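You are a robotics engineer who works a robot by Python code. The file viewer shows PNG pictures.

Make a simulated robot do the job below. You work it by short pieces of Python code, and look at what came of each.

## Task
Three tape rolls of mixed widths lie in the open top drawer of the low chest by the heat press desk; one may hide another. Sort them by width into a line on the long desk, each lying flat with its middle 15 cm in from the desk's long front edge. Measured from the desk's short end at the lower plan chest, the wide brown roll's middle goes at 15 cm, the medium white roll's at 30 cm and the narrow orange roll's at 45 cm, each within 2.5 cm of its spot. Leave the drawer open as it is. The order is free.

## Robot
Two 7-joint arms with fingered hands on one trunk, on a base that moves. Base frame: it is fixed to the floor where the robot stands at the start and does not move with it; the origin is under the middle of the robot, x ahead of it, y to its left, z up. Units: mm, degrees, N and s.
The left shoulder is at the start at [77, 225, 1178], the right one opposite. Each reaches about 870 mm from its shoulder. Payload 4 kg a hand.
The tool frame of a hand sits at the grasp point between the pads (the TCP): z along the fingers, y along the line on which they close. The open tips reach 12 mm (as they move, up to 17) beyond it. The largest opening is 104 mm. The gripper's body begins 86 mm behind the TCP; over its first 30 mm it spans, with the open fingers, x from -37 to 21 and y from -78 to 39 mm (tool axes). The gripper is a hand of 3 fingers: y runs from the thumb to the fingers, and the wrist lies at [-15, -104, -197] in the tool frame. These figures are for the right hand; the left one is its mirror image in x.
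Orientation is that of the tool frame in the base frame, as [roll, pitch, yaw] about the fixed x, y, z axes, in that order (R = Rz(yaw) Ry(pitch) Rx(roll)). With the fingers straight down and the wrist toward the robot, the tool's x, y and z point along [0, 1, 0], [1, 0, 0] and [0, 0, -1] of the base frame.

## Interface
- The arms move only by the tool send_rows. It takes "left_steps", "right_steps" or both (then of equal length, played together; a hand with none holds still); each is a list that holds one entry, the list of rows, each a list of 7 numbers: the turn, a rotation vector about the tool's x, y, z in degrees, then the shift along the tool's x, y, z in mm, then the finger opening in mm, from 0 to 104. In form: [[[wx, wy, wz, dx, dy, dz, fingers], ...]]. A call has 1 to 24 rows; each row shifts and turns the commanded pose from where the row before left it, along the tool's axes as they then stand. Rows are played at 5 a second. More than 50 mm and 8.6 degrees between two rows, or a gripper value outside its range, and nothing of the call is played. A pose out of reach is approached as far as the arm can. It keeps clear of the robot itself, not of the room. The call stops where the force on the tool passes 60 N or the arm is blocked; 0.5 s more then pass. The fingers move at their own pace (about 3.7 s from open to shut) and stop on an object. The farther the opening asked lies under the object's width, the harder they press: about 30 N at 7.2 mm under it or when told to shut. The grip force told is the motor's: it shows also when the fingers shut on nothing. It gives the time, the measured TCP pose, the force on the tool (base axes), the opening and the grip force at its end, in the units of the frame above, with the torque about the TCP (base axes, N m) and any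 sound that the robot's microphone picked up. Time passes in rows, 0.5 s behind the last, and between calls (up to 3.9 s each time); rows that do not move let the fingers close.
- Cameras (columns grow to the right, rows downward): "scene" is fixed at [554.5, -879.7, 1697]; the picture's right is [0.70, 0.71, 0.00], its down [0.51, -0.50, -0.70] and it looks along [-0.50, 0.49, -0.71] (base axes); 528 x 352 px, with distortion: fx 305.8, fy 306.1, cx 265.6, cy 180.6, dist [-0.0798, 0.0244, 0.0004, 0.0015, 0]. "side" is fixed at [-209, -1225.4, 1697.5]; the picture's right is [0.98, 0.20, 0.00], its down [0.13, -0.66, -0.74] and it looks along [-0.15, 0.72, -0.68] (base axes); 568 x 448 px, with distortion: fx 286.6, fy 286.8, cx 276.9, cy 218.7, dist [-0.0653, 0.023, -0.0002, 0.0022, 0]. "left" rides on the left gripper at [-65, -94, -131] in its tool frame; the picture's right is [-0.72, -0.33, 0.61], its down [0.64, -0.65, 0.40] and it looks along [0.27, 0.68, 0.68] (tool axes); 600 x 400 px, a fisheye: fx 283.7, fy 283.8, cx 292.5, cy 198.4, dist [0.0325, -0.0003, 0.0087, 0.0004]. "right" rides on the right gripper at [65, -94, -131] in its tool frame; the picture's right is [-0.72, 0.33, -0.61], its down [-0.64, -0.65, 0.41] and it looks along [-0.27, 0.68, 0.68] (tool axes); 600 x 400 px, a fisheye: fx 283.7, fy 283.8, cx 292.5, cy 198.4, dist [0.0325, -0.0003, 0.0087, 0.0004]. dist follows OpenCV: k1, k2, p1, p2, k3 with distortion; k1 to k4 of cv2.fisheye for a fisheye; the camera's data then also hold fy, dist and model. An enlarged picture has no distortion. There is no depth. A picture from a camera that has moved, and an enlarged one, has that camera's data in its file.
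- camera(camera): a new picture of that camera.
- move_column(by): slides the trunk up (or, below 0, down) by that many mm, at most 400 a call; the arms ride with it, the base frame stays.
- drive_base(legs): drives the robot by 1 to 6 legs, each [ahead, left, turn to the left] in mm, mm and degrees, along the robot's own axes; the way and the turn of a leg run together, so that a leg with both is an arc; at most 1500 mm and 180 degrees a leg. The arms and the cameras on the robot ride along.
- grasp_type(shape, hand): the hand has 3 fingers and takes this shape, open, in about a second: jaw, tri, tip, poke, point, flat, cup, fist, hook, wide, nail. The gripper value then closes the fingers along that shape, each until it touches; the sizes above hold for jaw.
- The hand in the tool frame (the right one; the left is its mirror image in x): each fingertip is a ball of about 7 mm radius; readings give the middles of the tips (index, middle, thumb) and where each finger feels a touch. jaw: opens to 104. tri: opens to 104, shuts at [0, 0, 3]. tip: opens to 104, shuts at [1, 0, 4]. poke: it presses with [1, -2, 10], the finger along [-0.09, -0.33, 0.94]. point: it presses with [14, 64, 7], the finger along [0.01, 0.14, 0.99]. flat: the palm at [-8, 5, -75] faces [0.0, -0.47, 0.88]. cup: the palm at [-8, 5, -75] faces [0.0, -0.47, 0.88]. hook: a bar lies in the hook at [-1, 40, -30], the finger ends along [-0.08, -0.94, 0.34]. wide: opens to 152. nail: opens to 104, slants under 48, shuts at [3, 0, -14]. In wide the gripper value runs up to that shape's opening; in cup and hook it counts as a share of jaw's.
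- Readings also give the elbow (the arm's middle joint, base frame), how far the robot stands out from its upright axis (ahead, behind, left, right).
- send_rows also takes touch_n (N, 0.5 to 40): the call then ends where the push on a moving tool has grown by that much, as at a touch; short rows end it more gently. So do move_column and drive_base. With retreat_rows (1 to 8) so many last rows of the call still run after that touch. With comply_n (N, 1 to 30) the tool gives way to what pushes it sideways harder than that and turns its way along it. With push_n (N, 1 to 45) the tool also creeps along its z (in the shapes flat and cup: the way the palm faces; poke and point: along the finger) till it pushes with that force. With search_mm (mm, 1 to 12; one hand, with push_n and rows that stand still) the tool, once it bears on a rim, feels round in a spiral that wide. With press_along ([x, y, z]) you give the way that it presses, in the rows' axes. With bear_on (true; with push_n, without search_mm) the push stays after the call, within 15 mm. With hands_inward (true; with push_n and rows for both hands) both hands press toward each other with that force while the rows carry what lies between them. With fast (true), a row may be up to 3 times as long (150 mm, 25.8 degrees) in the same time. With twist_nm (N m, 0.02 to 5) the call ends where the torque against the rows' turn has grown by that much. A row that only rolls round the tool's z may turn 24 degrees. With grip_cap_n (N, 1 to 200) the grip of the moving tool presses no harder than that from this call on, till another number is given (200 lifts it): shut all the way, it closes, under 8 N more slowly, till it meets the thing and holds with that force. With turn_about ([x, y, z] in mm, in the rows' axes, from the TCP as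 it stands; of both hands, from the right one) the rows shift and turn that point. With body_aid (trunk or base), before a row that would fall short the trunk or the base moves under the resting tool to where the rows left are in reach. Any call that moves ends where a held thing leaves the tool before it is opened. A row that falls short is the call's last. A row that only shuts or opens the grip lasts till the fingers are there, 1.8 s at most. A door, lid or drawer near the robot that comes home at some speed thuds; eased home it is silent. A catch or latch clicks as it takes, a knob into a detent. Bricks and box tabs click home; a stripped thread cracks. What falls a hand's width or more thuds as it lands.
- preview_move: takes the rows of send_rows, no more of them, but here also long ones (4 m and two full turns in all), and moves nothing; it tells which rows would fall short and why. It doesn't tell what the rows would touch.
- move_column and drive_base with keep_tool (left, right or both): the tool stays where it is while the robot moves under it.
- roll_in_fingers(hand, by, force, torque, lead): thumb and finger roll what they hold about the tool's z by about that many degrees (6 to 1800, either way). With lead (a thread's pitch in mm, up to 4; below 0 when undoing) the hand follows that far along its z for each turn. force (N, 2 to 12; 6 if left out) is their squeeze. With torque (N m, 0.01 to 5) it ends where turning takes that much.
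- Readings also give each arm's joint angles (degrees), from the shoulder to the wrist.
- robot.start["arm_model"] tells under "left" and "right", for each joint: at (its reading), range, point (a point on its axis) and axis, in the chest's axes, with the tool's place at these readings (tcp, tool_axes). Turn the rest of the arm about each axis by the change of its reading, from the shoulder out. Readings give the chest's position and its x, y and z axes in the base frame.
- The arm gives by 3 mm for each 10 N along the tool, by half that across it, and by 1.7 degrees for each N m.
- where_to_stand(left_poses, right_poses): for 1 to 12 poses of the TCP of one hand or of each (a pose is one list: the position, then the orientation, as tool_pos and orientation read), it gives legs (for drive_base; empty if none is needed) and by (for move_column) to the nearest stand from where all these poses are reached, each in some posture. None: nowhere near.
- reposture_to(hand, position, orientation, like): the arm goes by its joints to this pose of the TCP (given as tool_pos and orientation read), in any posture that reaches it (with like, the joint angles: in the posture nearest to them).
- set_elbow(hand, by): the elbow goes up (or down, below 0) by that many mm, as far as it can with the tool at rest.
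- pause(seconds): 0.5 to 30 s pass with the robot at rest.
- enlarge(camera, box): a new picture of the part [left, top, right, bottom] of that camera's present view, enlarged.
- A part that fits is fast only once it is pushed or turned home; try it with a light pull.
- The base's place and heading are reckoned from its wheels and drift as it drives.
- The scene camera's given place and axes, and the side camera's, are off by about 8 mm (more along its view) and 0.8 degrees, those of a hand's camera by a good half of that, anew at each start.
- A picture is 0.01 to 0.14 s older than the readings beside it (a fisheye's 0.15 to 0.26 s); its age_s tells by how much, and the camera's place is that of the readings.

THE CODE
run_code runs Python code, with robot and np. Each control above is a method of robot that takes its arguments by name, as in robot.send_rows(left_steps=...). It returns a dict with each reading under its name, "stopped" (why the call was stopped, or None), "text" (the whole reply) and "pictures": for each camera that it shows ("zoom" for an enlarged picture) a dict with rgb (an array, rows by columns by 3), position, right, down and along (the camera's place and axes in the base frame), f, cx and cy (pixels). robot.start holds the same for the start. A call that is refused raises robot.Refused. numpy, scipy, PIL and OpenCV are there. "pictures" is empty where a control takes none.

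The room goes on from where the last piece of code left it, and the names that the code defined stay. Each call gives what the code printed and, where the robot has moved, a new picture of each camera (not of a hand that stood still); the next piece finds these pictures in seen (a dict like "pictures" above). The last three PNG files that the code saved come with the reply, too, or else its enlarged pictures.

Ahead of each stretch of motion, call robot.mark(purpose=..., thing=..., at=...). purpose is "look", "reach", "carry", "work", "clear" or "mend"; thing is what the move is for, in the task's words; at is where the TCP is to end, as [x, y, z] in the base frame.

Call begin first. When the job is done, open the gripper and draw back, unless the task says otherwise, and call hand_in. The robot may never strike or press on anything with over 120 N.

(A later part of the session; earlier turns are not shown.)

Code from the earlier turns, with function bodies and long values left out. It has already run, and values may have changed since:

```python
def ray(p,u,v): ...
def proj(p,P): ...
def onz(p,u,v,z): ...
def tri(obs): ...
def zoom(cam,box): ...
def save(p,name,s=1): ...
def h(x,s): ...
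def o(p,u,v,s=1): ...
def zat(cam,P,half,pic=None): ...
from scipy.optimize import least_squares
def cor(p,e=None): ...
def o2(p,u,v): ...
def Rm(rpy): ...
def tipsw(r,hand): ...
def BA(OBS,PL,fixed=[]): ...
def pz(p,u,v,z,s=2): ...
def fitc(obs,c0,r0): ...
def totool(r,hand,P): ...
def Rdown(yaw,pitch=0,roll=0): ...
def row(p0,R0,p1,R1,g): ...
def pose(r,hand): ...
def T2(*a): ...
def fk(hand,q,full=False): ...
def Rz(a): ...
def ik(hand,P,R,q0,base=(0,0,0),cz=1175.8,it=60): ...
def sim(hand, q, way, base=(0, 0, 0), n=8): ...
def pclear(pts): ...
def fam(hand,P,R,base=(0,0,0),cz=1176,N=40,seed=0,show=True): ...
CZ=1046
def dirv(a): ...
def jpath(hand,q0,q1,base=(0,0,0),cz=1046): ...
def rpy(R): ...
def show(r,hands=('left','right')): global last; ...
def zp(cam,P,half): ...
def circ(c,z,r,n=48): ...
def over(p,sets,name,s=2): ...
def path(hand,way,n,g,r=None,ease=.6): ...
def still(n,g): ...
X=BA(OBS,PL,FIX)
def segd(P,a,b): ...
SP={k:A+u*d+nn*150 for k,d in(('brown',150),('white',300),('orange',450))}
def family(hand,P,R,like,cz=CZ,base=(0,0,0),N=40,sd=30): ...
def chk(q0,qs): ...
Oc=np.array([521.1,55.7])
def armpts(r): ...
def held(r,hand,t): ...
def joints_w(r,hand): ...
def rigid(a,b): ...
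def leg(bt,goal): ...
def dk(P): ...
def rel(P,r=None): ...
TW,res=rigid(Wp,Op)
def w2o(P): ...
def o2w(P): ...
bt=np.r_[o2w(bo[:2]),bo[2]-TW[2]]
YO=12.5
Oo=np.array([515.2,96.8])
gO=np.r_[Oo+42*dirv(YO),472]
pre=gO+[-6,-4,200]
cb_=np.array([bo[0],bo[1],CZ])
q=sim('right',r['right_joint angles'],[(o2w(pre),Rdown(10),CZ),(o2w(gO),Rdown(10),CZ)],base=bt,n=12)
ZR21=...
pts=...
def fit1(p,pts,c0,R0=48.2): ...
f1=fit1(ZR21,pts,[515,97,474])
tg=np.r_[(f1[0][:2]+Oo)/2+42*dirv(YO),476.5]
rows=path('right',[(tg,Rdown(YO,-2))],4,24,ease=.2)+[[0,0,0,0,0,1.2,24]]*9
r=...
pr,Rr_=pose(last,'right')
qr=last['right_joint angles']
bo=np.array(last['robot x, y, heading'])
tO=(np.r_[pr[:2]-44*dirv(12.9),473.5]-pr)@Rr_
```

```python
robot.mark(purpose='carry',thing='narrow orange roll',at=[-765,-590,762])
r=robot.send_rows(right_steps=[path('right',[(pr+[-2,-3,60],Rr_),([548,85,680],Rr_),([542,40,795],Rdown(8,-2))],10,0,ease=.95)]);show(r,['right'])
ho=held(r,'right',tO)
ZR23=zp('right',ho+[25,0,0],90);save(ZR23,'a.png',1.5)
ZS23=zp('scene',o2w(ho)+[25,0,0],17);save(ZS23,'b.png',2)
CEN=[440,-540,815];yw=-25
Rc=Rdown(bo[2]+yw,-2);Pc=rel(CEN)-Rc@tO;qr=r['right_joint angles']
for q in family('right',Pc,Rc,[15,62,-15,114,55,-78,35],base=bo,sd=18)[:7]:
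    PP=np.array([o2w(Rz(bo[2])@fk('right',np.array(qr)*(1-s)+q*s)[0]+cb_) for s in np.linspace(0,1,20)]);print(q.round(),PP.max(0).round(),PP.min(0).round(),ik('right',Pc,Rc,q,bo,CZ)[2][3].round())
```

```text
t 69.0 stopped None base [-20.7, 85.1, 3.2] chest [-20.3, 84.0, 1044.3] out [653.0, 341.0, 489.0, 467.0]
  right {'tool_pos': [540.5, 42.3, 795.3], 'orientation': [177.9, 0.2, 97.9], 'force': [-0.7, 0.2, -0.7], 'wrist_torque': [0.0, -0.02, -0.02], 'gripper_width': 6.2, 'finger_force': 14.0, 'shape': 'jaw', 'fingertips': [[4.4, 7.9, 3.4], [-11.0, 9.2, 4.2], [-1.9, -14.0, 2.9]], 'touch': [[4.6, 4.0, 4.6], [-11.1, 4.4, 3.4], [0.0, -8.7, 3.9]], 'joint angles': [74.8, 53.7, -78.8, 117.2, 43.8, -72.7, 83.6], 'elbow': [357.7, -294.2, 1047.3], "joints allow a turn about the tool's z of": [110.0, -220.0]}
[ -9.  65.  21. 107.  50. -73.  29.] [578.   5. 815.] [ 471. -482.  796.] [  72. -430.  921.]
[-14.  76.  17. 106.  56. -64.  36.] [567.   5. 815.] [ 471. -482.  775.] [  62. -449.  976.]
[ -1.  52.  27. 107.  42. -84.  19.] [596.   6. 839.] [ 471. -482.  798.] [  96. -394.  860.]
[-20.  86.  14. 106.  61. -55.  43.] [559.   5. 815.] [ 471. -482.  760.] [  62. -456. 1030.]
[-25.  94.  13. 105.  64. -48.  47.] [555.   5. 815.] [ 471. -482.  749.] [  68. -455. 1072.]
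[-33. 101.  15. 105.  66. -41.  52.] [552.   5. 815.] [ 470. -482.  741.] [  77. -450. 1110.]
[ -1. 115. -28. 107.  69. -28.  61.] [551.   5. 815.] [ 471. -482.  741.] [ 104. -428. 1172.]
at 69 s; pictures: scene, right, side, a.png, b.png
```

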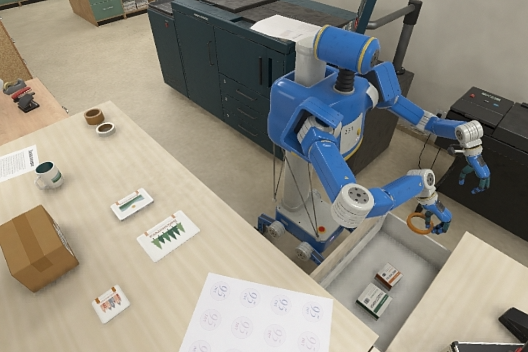

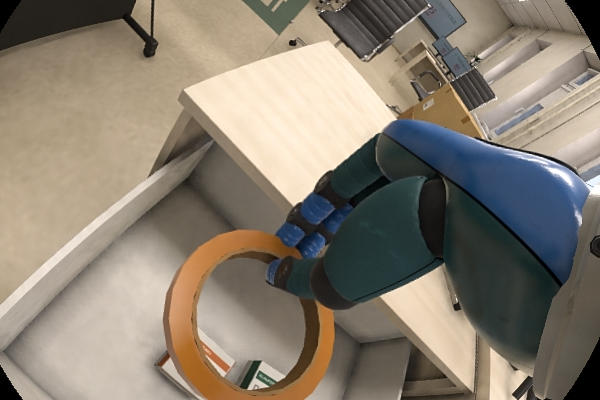

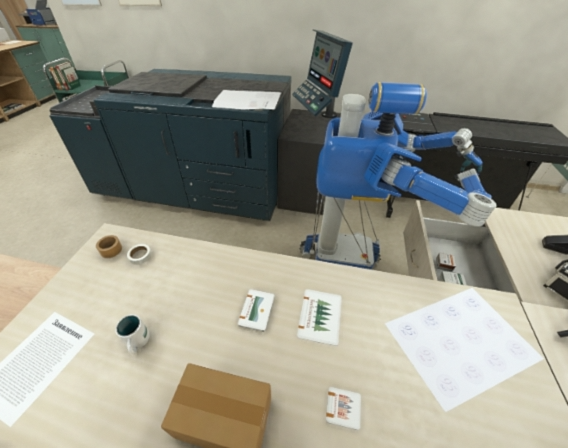

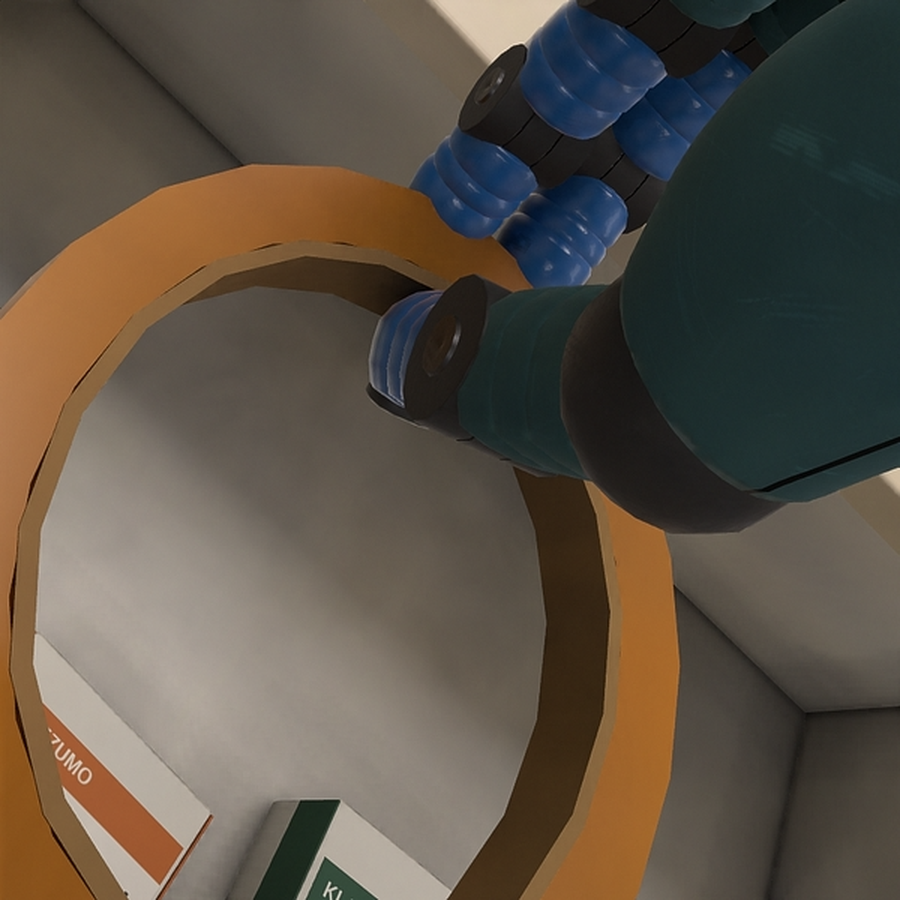

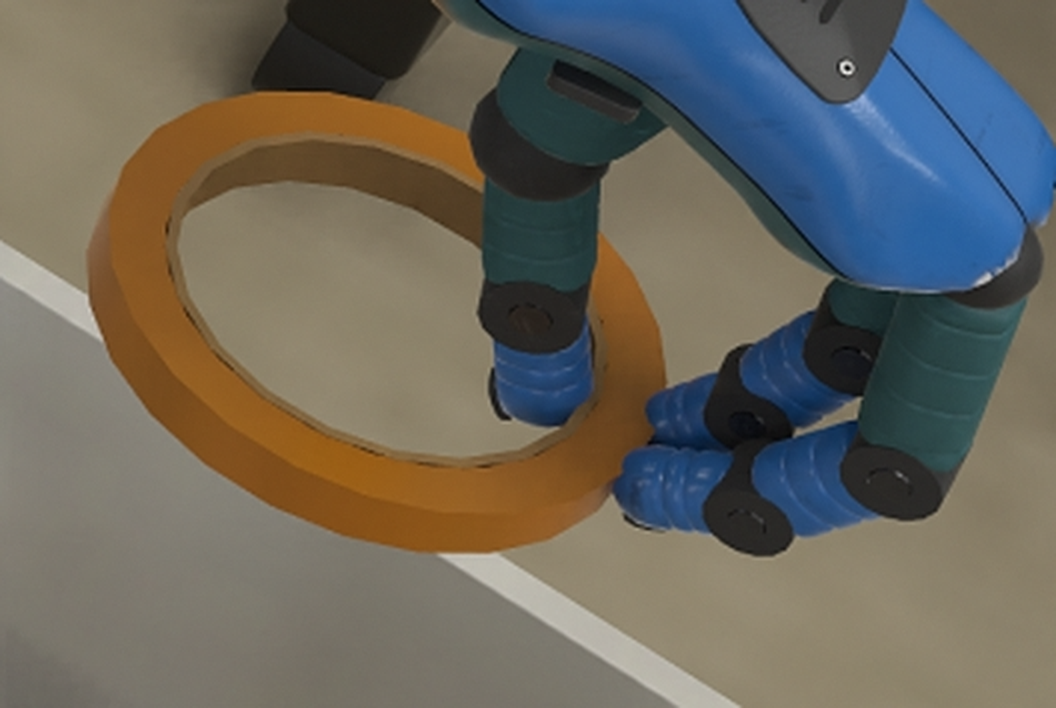

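```python
CEN=[420,-475,830];yw=-25
Rc=Rdown(bo[2]+yw,-2);Pc=rel(CEN)-Rc@tO
qs=family('right',Pc,Rc,[-7,62,20,115,48,-77,27],base=bo,sd=14);ok=True
for q in qs[:6]:
    PP=np.array([o2w(Rz(bo[2])@fk('right',np.array(qr)*(1-s)+q*s)[0]+cb_) for s in np.linspace(0,1,30)]);zd=PP[PP[:,1]<-370,2].min();print(q.round(),PP.max(0).round(),PP.min(0).round(),round(zd));ok&=zd>785
Hg=-22;goalb=np.r_[SP['orange']-Rz(Hg)[:2,:2]@CEN[:2],Hg];lg=leg(bt,goalb);print(goalb,lg)
for s in np.linspace(0,1,6):
    th=lg[2]*s;pos=bt[:2]+Rz(bt[2]+th/2)[:2,:2]@np.array(lg[:2])*s*np.sinc(th/360);Rb=Rz(bt[2]+th)[:2,:2]
    print(pos.round(),'roll',(pos+Rb@CEN[:2]).round(),'Lelbow',(pos+Rb@[288,411]).round(),'Lsh',(pos+Rb@[70,335]).round(),'FR',(pos+Rb@[306,-240]).round(),'RL',(pos+Rb@[-340,240]).round())
if ok:
    r=robot.reposture_to(hand='right',position=Pc.tolist(),orientation=rpy(Rc),like=qs[0].round(1).tolist());show(r,['right'])
    ZR24=zp('right',held(r,'right',tO)+Rc[:,1]*25,90);save(ZR24,'a.png',1.5)
```

```text
[ -7.  57.  24. 120.  44. -86.  34.] [557.   6. 830.] [ 450. -417.  798.] 824
[-12.  66.  21. 120.  48. -79.  40.] [550.   5. 830.] [ 450. -417.  798.] 820
[-20.  81.  19. 119.  54. -67.  50.] [545.   5. 830.] [ 450. -417.  782.] 810
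[-36.  96.  25. 118.  58. -53.  60.] [544.   5. 830.] [ 450. -417.  763.] 793
[-1011.5198602     35.80952601   -22.        ] [-979.8836881282712, -218.53893411834392, -22.68149652201318]
[-15.  69.] roll [ 411. -401.] Lelbow [268. 484.] Lsh [ 51. 405.] FR [ 294. -167.] RL [-357.  305.]
[-212.   31.] roll [ 175. -471.] Lelbow [103. 422.] Lsh [-119.  360.] FR [  77. -229.] RL [-535.  293.]
[-411.    8.] roll [ -65. -523.] Lelbow [-66. 373.] Lsh [-293.  330.] FR [-143. -274.] RL [-713.  295.]
[-612.    2.] roll [-309. -555.] Lelbow [-239.  338.] Lsh [-469.  312.] FR [-367. -301.] RL [-890.  312.]
[-812.   11.] roll [-554. -568.] Lelbow [-414.  316.] Lsh [-645.  309.] FR [-592. -310.] RL [-1065.   342.]
[-1012.    36.] roll [-800. -562.] Lelbow [-591.  309.] Lsh [-821.  320.] FR [-818. -301.] RL [-1237.   386.]
t 72.9 stopped None base [-20.7, 85.0, 3.2] chest [-20.1, 83.2, 1045.8] out [653.0, 341.0, 487.0, 576.0]
  right {'tool_pos': [465.8, -382.1, 828.8], 'orientation': [178.2, 0.1, 68.3], 'force': [-0.5, 0.1, -0.8], 'wrist_torque': [0.0, -0.01, 0.04], 'gripper_width': 6.2, 'finger_force': 13.7, 'shape': 'jaw', 'fingertips': [[4.4, 7.9, 3.4], [-11.0, 9.2, 4.2], [-1.9, -14.0, 2.9]], 'touch': [[4.4, 4.7, 4.6], [-10.7, 4.1, 4.2], [-0.1, -8.9, 3.2]], 'joint angles': [-6.7, 57.7, 23.7, 120.5, 44.2, -86.5, 33.8], 'elbow': [74.7, -414.1, 882.2]}
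at 73 s; pictures: scene, right, side, a.png
```

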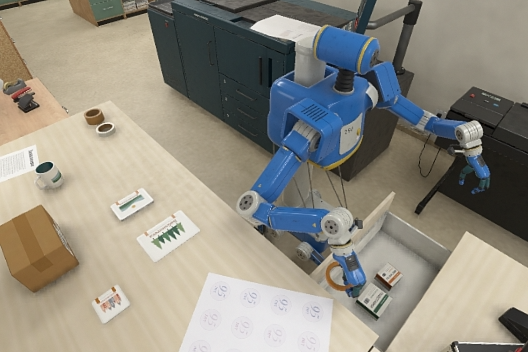

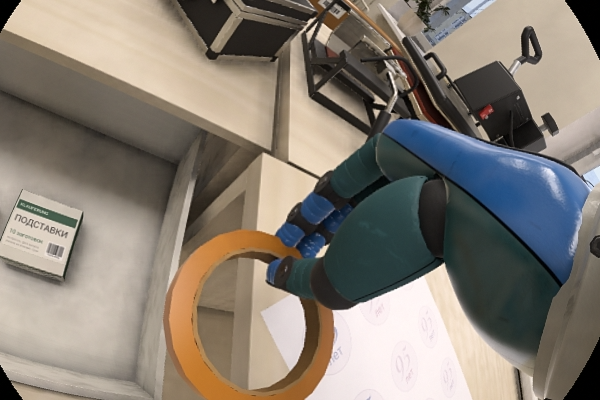

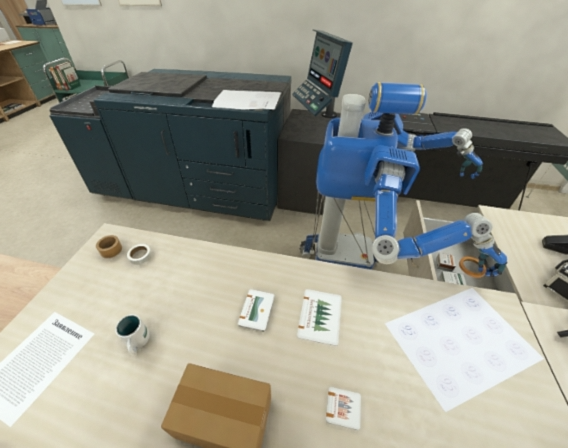

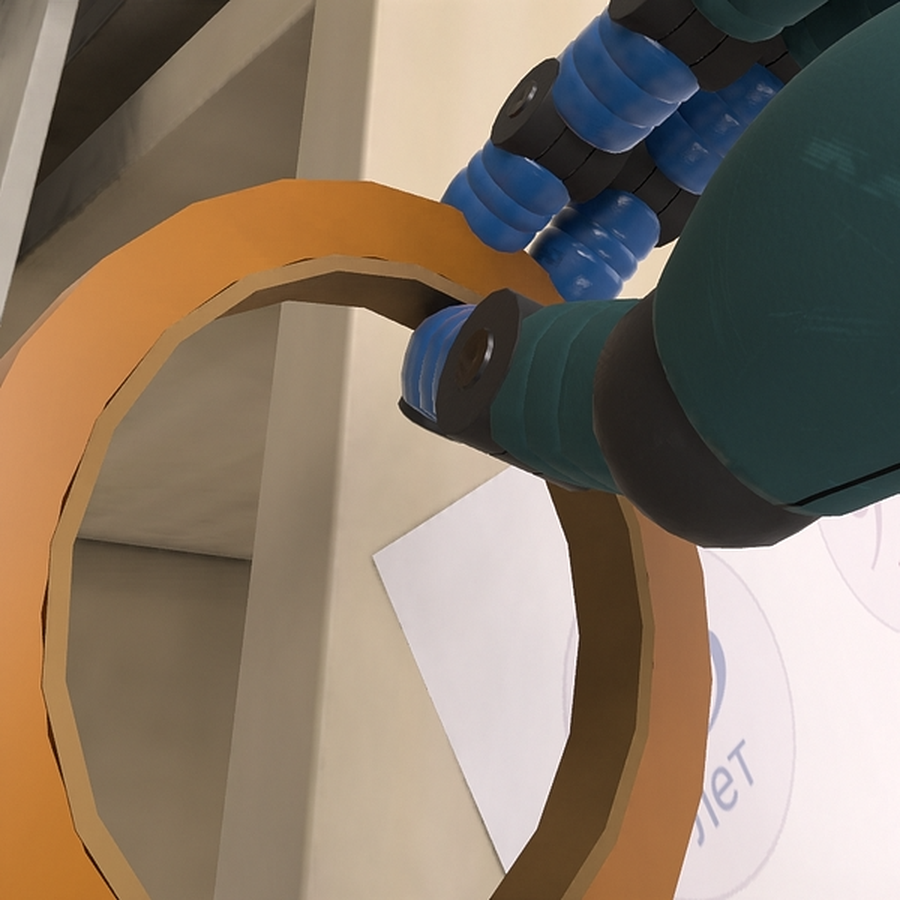

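```python
r=robot.set_elbow(hand='right',by=70);show(r,['right'])
if not r['stopped'] and r['right_elbow'][2]>925:
    r=robot.drive_base(legs=[[lg[0]*.985,lg[1],lg[2]]]);show(r)
    ZD25=zp('side',[-950,-520,790],55);ZS25=zp('scene',[-950,-520,790],36)
    goal=[circ(SP['orange'],829,48)]
    over(ZD25,goal,'a.png');over(ZS25,goal,'b.png')
    print(o2w(held(r,'right',tO)))
```

```text
t 73.8 stopped None base [-20.7, 85.1, 3.2] chest [-20.3, 83.2, 1045.9] out [653.0, 342.0, 488.0, 601.0]
  right {'tool_pos': [465.6, -381.9, 828.5], 'orientation': [178.4, 0.2, 68.3], 'force': [0.1, 0.0, -0.7], 'wrist_torque': [0.02, 0.0, -0.01], 'gripper_width': 6.0, 'finger_force': 14.3, 'shape': 'jaw', 'fingertips': [[4.4, 7.9, 3.4], [-11.0, 9.2, 4.2], [-1.9, -14.0, 2.9]], 'touch': [[5.5, 4.2, 5.0], [-11.2, 4.2, 4.1], [0.7, -8.7, 2.7]], 'joint angles': [-13.1, 69.6, 20.9, 120.2, 50.1, -77.1, 42.6], 'elbow': [58.5, -441.0, 944.4]}
t 79.2 stopped None base [-1006.4, 2.7, -19.1] chest [-1006.7, -0.8, 1045.5] out [653.0, 340.0, 487.0, 602.0]
  left {'tool_pos': [-394.7, -21.7, 844.0], 'orientation': [-179.9, -0.1, 60.9], 'force': [-0.4, -0.2, -0.3], 'wrist_torque': [0.0, 0.02, -0.03], 'gripper_width': 41.1, 'finger_force': 0.0, 'shape': 'jaw', 'fingertips': [[-6.2, 27.4, 3.7], [10.8, 26.7, 4.2], [0.1, -27.2, 2.1]], 'joint angles': [38.4, 42.8, -21.4, 113.0, 41.1, -91.6, 33.3], 'elbow': [-603.1, 293.1, 886.5]}
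  right {'tool_pos': [-730.3, -614.6, 830.1], 'orientation': [178.3, 0.1, 46.2], 'force': [-0.2, -0.1, 0.0], 'wrist_torque': [-0.03, 0.0, -0.01], 'gripper_width': 6.0, 'finger_force': 14.1, 'shape': 'jaw', 'fingertips': [[4.4, 7.9, 3.4], [-11.4, 9.4, 3.9], [-1.9, -14.0, 2.9]], 'touch': [[5.1, 2.2, 4.7], [-11.0, 3.6, 4.2], [0.2, -8.5, 2.9]], 'joint angles': [-13.0, 69.5, 21.0, 120.1, 50.1, -77.2, 42.5], 'elbow': [-1132.7, -512.8, 943.0]}
[-784.90679583 -566.90228097  830.73037414]
at 79 s; pictures: scene, right, left, side, a.png, b.png
```

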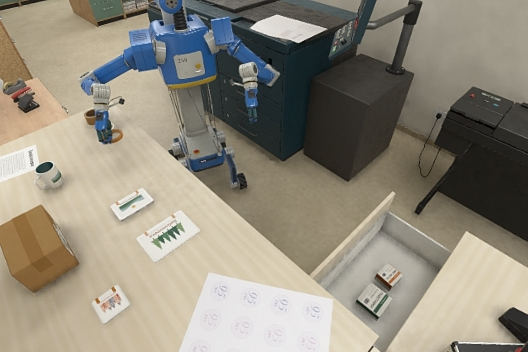

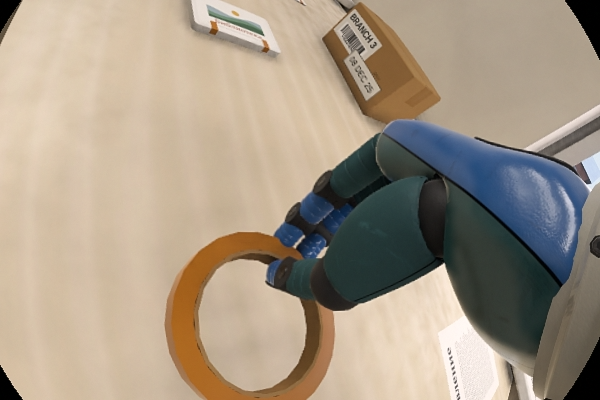

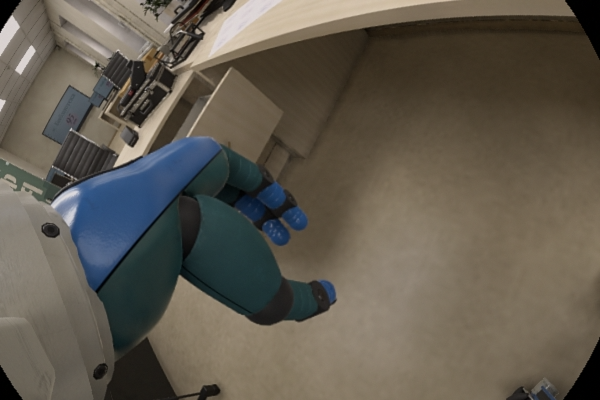

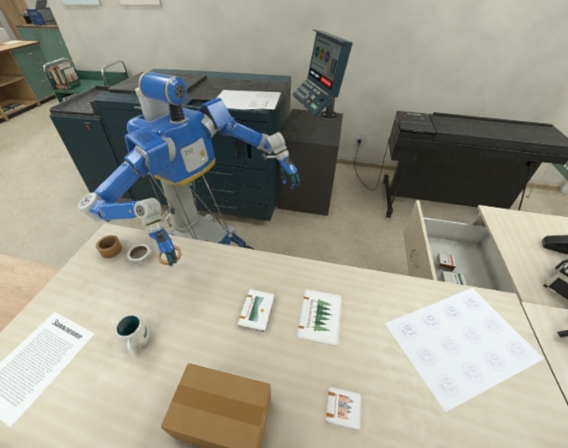

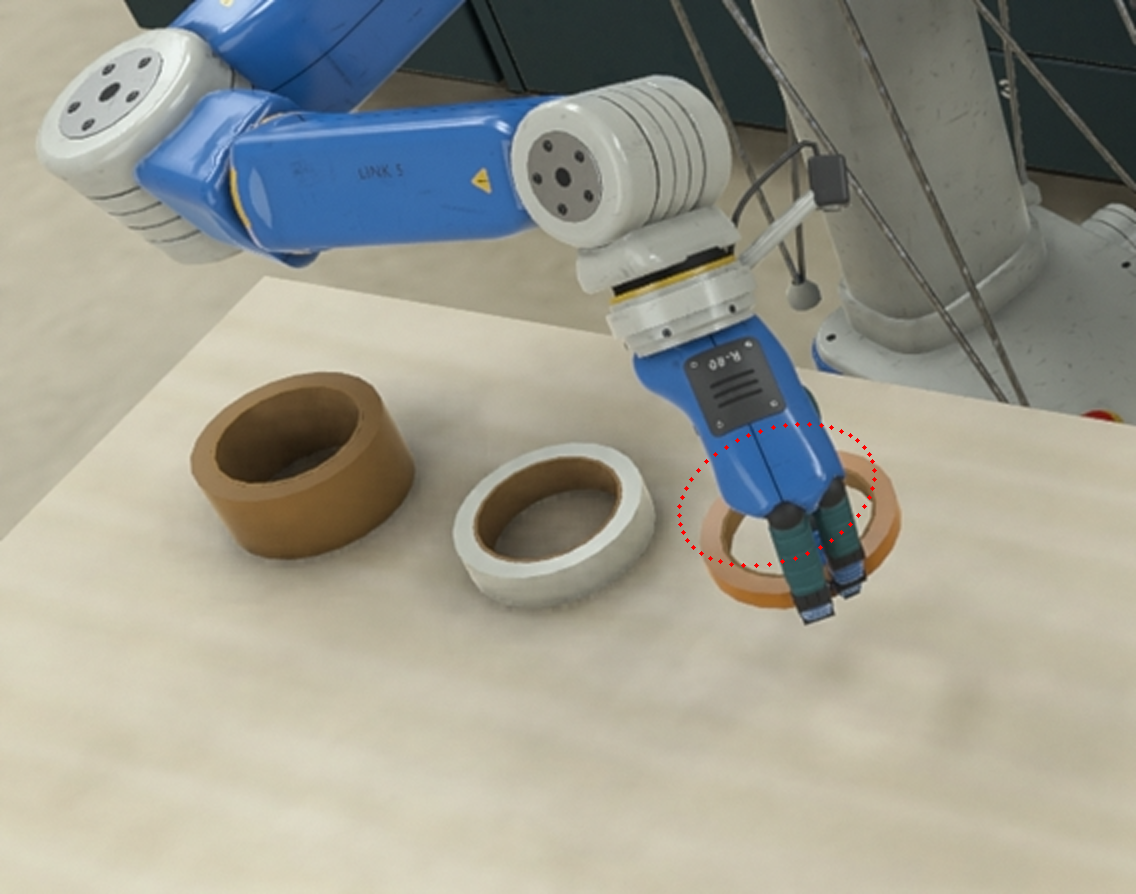

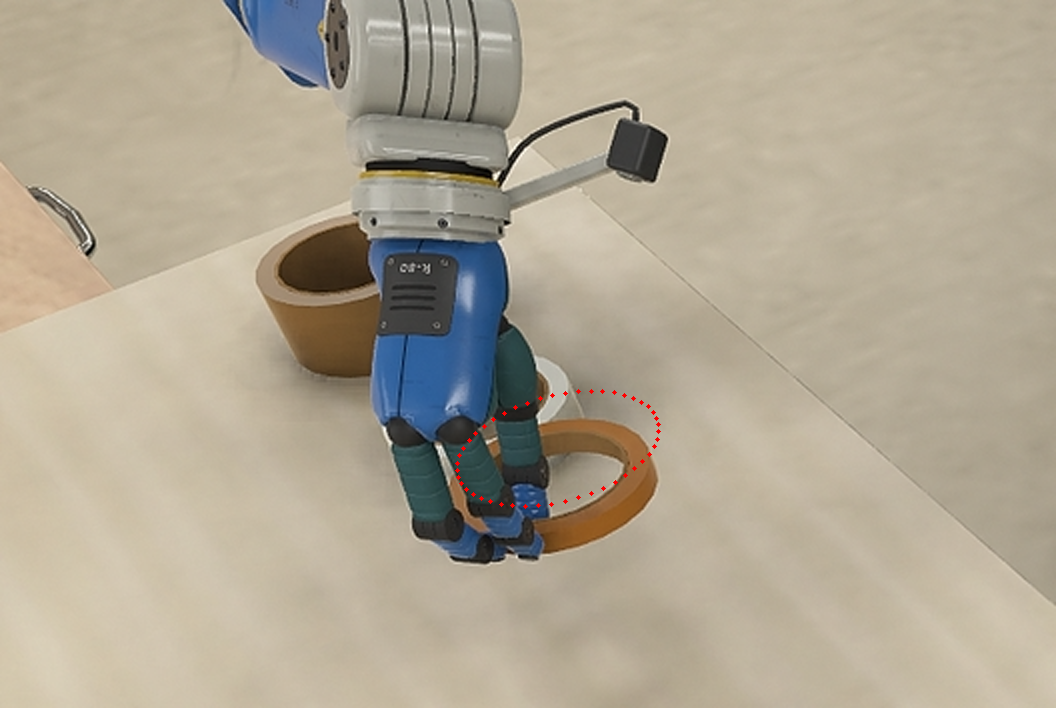

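```python
fo=fitc([(ZD25,[(700,540),(708,515),(722,497),(712,578),(750,592),(785,591),(842,451),(875,463),(894,495),(886,535),(868,556)]),(ZS25,[(545,423),(590,418),(630,429),(651,456),(632,489),(590,513),(545,527),(450,490)])],[-780,-578,829],48);print(fo)
pr,Rr_=pose(last,'right')
dw=SP['orange']-fo[0][:2];do=Rz(TW[2])[:2,:2]@dw;tp=np.r_[pr[:2]+do,766.5];print(dw,tp)
sim('right',last['right_joint angles'],[(pr,Rr_,CZ),(tp,Rr_,CZ)],base=last['robot x, y, heading'])
if np.linalg.norm(dw)<45 and abs(fo[0][2]-830)<6:
    robot.mark(purpose='carry',thing='narrow orange roll',at=[round(tp[0]),round(tp[1]),762])
    r=robot.send_rows(right_steps=[path('right',[(tp+[0,0,22],Rr_),(tp,Rr_)],6,0,ease=.9)]);show(r,['right'])
    r=robot.send_rows(right_steps=[[[0,0,0,0,0,1.5,0]]*6],touch_n=2);show(r,['right'])
    ZD26=zp('side',np.r_[SP['orange'],760],24);over(ZD26,[circ(SP['orange'],762.5,48)],'a.png')
```

```text
(array([-780.1, -577. ,  830.4,   47.1]), np.float64(3.0))
[-19.94077315  15.06242586] [-750.8833855  -600.42836114  766.5       ]
right [-751. -600.  766.] cz 1046 q [-19.  63.  17. 122.  42. -71.  43.] err 0 elb [-1156.  -489.   916.] wr [-841. -535.  961.] panel 1194
t 80.8 stopped None base [-1006.3, 2.7, -19.1] chest [-1006.2, -0.8, 1045.5] out [653.0, 340.0, 487.0, 587.0]
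  right {'tool_pos': [-751.8, -601.9, 765.9], 'orientation': [178.3, 0.1, 46.2], 'force': [-0.1, 0.1, 0.5], 'wrist_torque': [-0.03, -0.02, -0.03], 'gripper_width': 6.0, 'finger_force': 13.6, 'shape': 'jaw', 'fingertips': [[4.4, 7.9, 3.4], [-11.4, 9.4, 3.9], [-1.9, -14.0, 2.9]], 'touch': [[4.8, 3.4, 5.1], [-10.5, 3.3, 4.1], [0.7, -8.9, 3.2]], 'joint angles': [-19.6, 63.0, 18.0, 122.3, 42.0, -71.2, 42.5], 'elbow': [-1155.7, -487.7, 911.4], "joints allow a turn about the tool's z of": [120.0, -210.0]}
t 82.3 stopped stopped in row 5 (right hand): the force on the tool changed by as much as was asked; the commanded pose now lies on the row's line, as far along as the tool got base [-1006.3, 2.7, -19.1] chest [-1006.3, -0.7, 1045.4] out [653.0, 340.0, 487.0, 586.0]
  right {'tool_pos': [-750.8, -601.4, 763.8], 'orientation': [178.3, 0.1, 46.2], 'force': [-0.3, 0.1, -0.1], 'wrist_torque': [0.06, -0.02, -0.01], 'gripper_width': 6.1, 'finger_force': 14.2, 'shape': 'jaw', 'fingertips': [[4.5, 6.4, 4.5], [-11.4, 9.4, 3.9], [-1.9, -14.0, 2.9]], 'touch': [[5.3, 2.7, 5.6], [-10.8, 4.0, 4.0], [-0.8, -9.0, 3.1]], 'joint angles': [-19.6, 62.7, 17.6, 122.2, 41.6, -71.0, 42.6], 'elbow': [-1158.7, -485.8, 910.9], "joints allow a turn about the tool's z of": [120.0, -210.0]}
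  {'stopped in row 5 (right hand)': "the force on the tool changed by as much as was asked; the commanded pose now lies on the row's line, as far along as the tool got"}
at 82 s; pictures: scene, right, side, a.png
```

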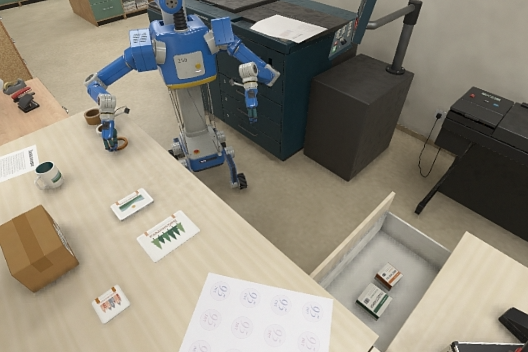

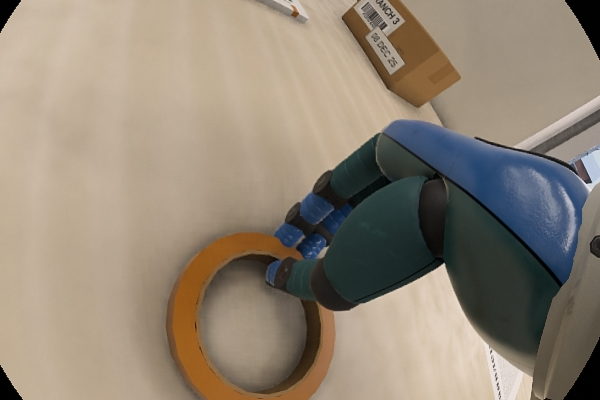

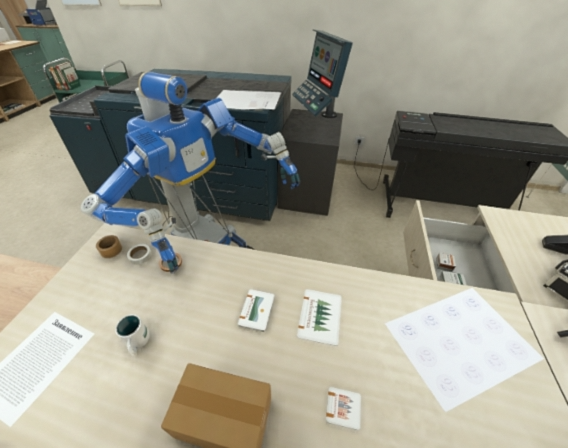

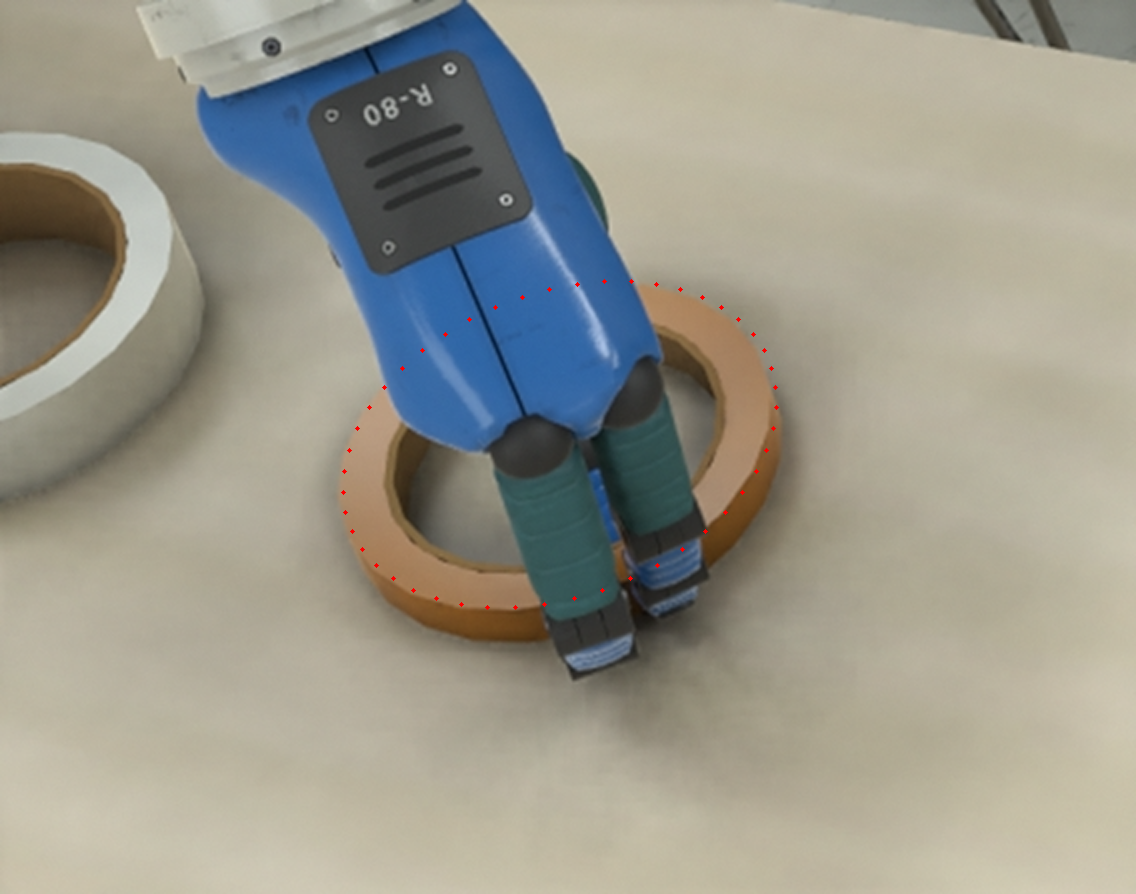

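```python
pr,Rr_=pose(last,'right');e=pr+[85,190,115]
rows=still(1,26)+path('right',[(pr+[0,0,40],Rr_),(e,Rdown(-30))],9,[26,28,32]+[60]*6,ease=.8)
pv=robot.preview_move(right_steps=[rows]);print(pv['text'])
sim('right',last['right_joint angles'],[(pr,Rr_,CZ),(e,Rdown(-30),CZ)],base=last['robot x, y, heading'])
if 'every row' in pv['text']:
    robot.mark(purpose='clear',thing='narrow orange roll',at=e.round().tolist())
    r=robot.send_rows(right_steps=[rows]);show(r,['right'])
    goal=[circ(SP['white'],774.5,48),circ(SP['brown'],798.5,48),circ(SP['orange'],762.5,48)]
    ZD27=zp('side',[-970,-530,770],52);ZS27=zp('scene',[-970,-530,770],30);ZS28=zp('scene',[500,-50,560],70)
    over(ZD27,goal,'a.png');over(ZS27,goal,'b.png');over(ZS28,[[X[k] for k in('M1','M2','M3','M4','G1','G2','G3','G4','rimFL','pap1')]],'c.png')
```

```text
every row is in reach
right fingertips at the last pose, as now bent (base frame): [[-657.0, -409.0, 874.0], [-664.0, -425.0, 874.0], [-679.0, -404.0, 875.0]]
right [-666. -411.  879.] cz 1046 q [ 20.  67.  -6. 139.  52. -99.  60.] err 0 elb [-1005.  -538.   943.] wr [-764. -372. 1076.] panel 1152
t 85.6 stopped None base [-1006.3, 2.7, -19.1] chest [-1005.1, 1.3, 1044.3] out [653.0, 340.0, 488.0, 596.0]
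  right {'tool_pos': [-665.9, -409.0, 877.8], 'orientation': [179.8, 0.0, 60.2], 'force': [0.9, -0.1, 0.2], 'wrist_torque': [0.02, -0.02, -0.01], 'gripper_width': 60.0, 'finger_force': 0.2, 'shape': 'jaw', 'fingertips': [[6.3, 37.2, 4.5], [-11.2, 37.7, 3.9], [-0.4, -38.2, 2.7]], 'joint angles': [21.8, 71.3, -8.9, 139.9, 53.5, -96.0, 63.5], 'elbow': [-1006.2, -548.2, 962.6], "joints allow a turn about the tool's z of": [90.0, -240.0]}
at 86 s; pictures: scene, right, side, a.png, b.png, c.png
```

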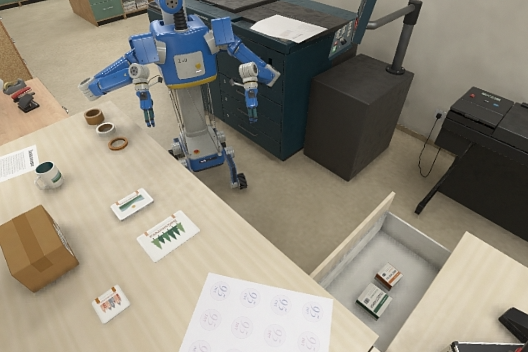

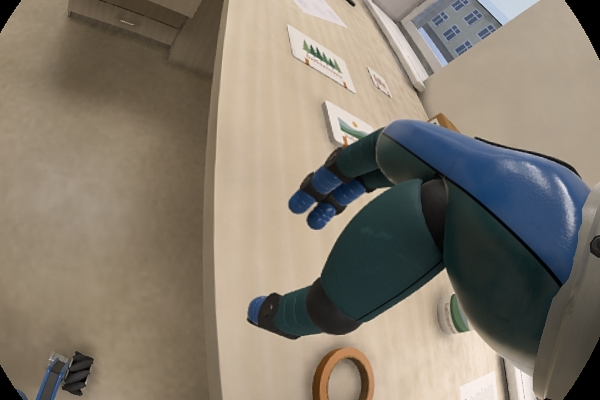

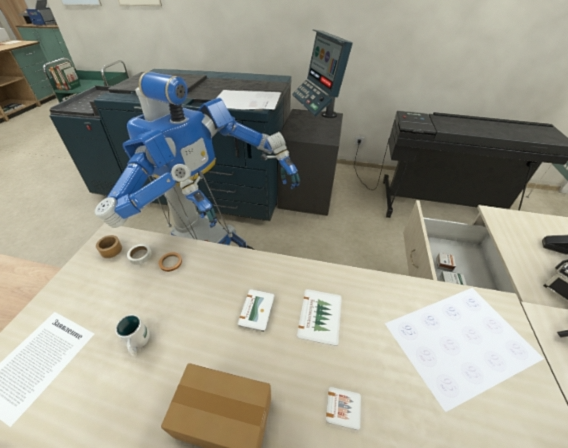

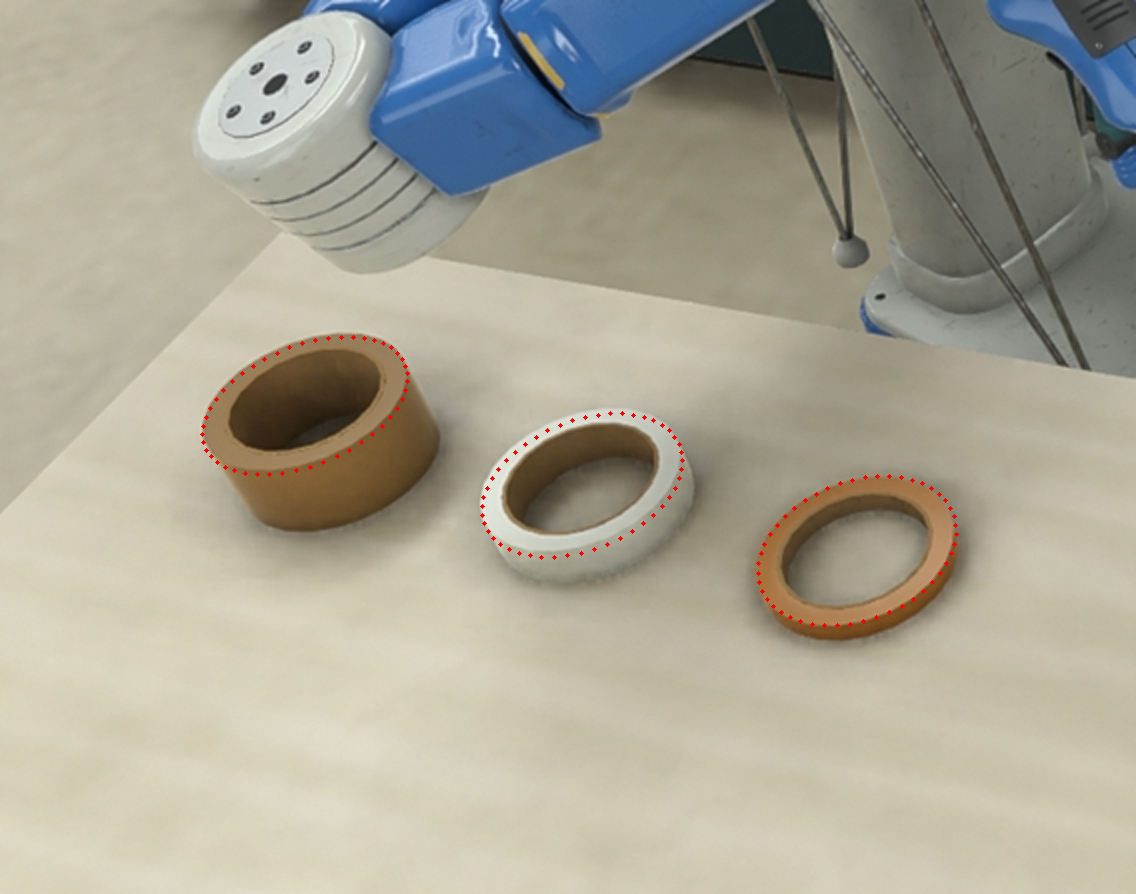

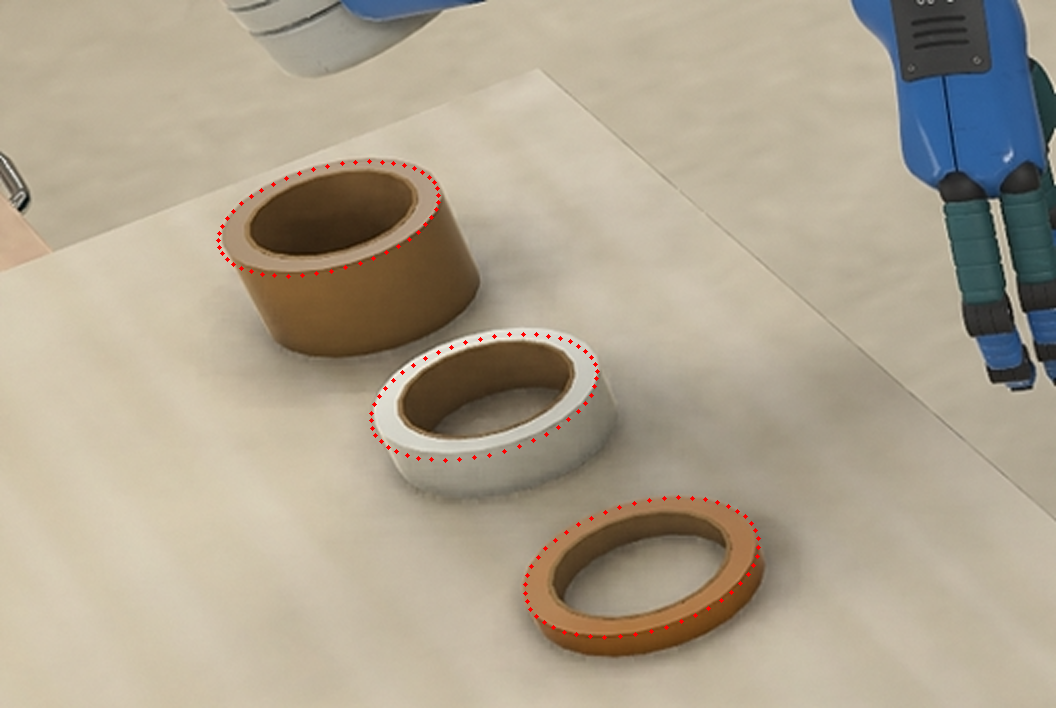

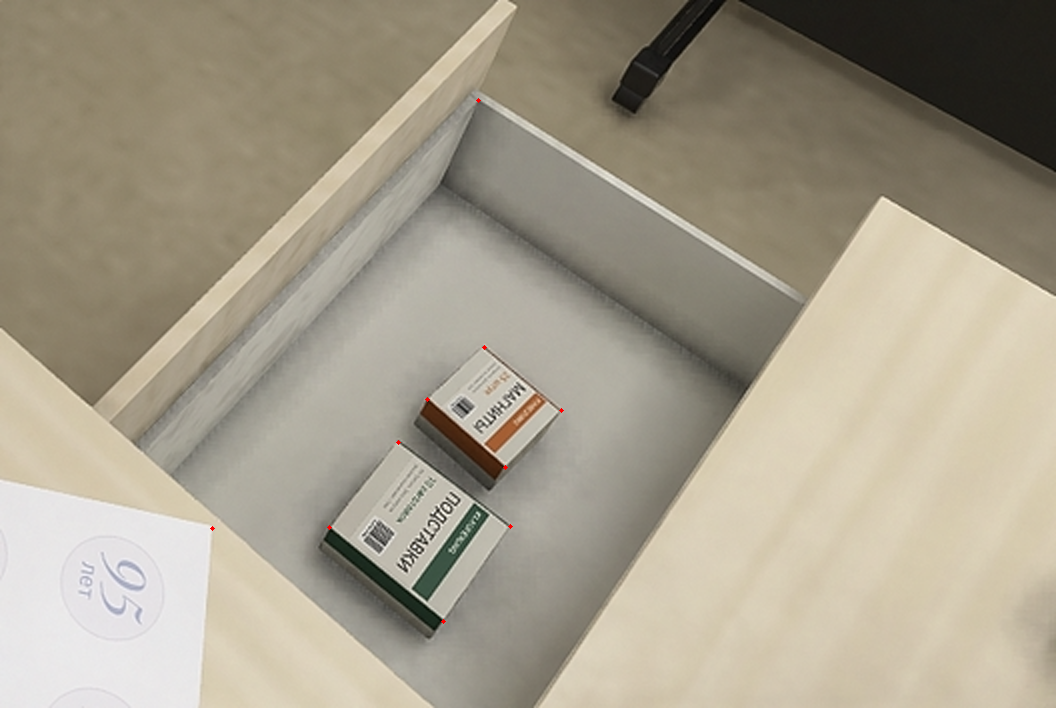

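Request:
hand_in()

```text
Handed in.
```

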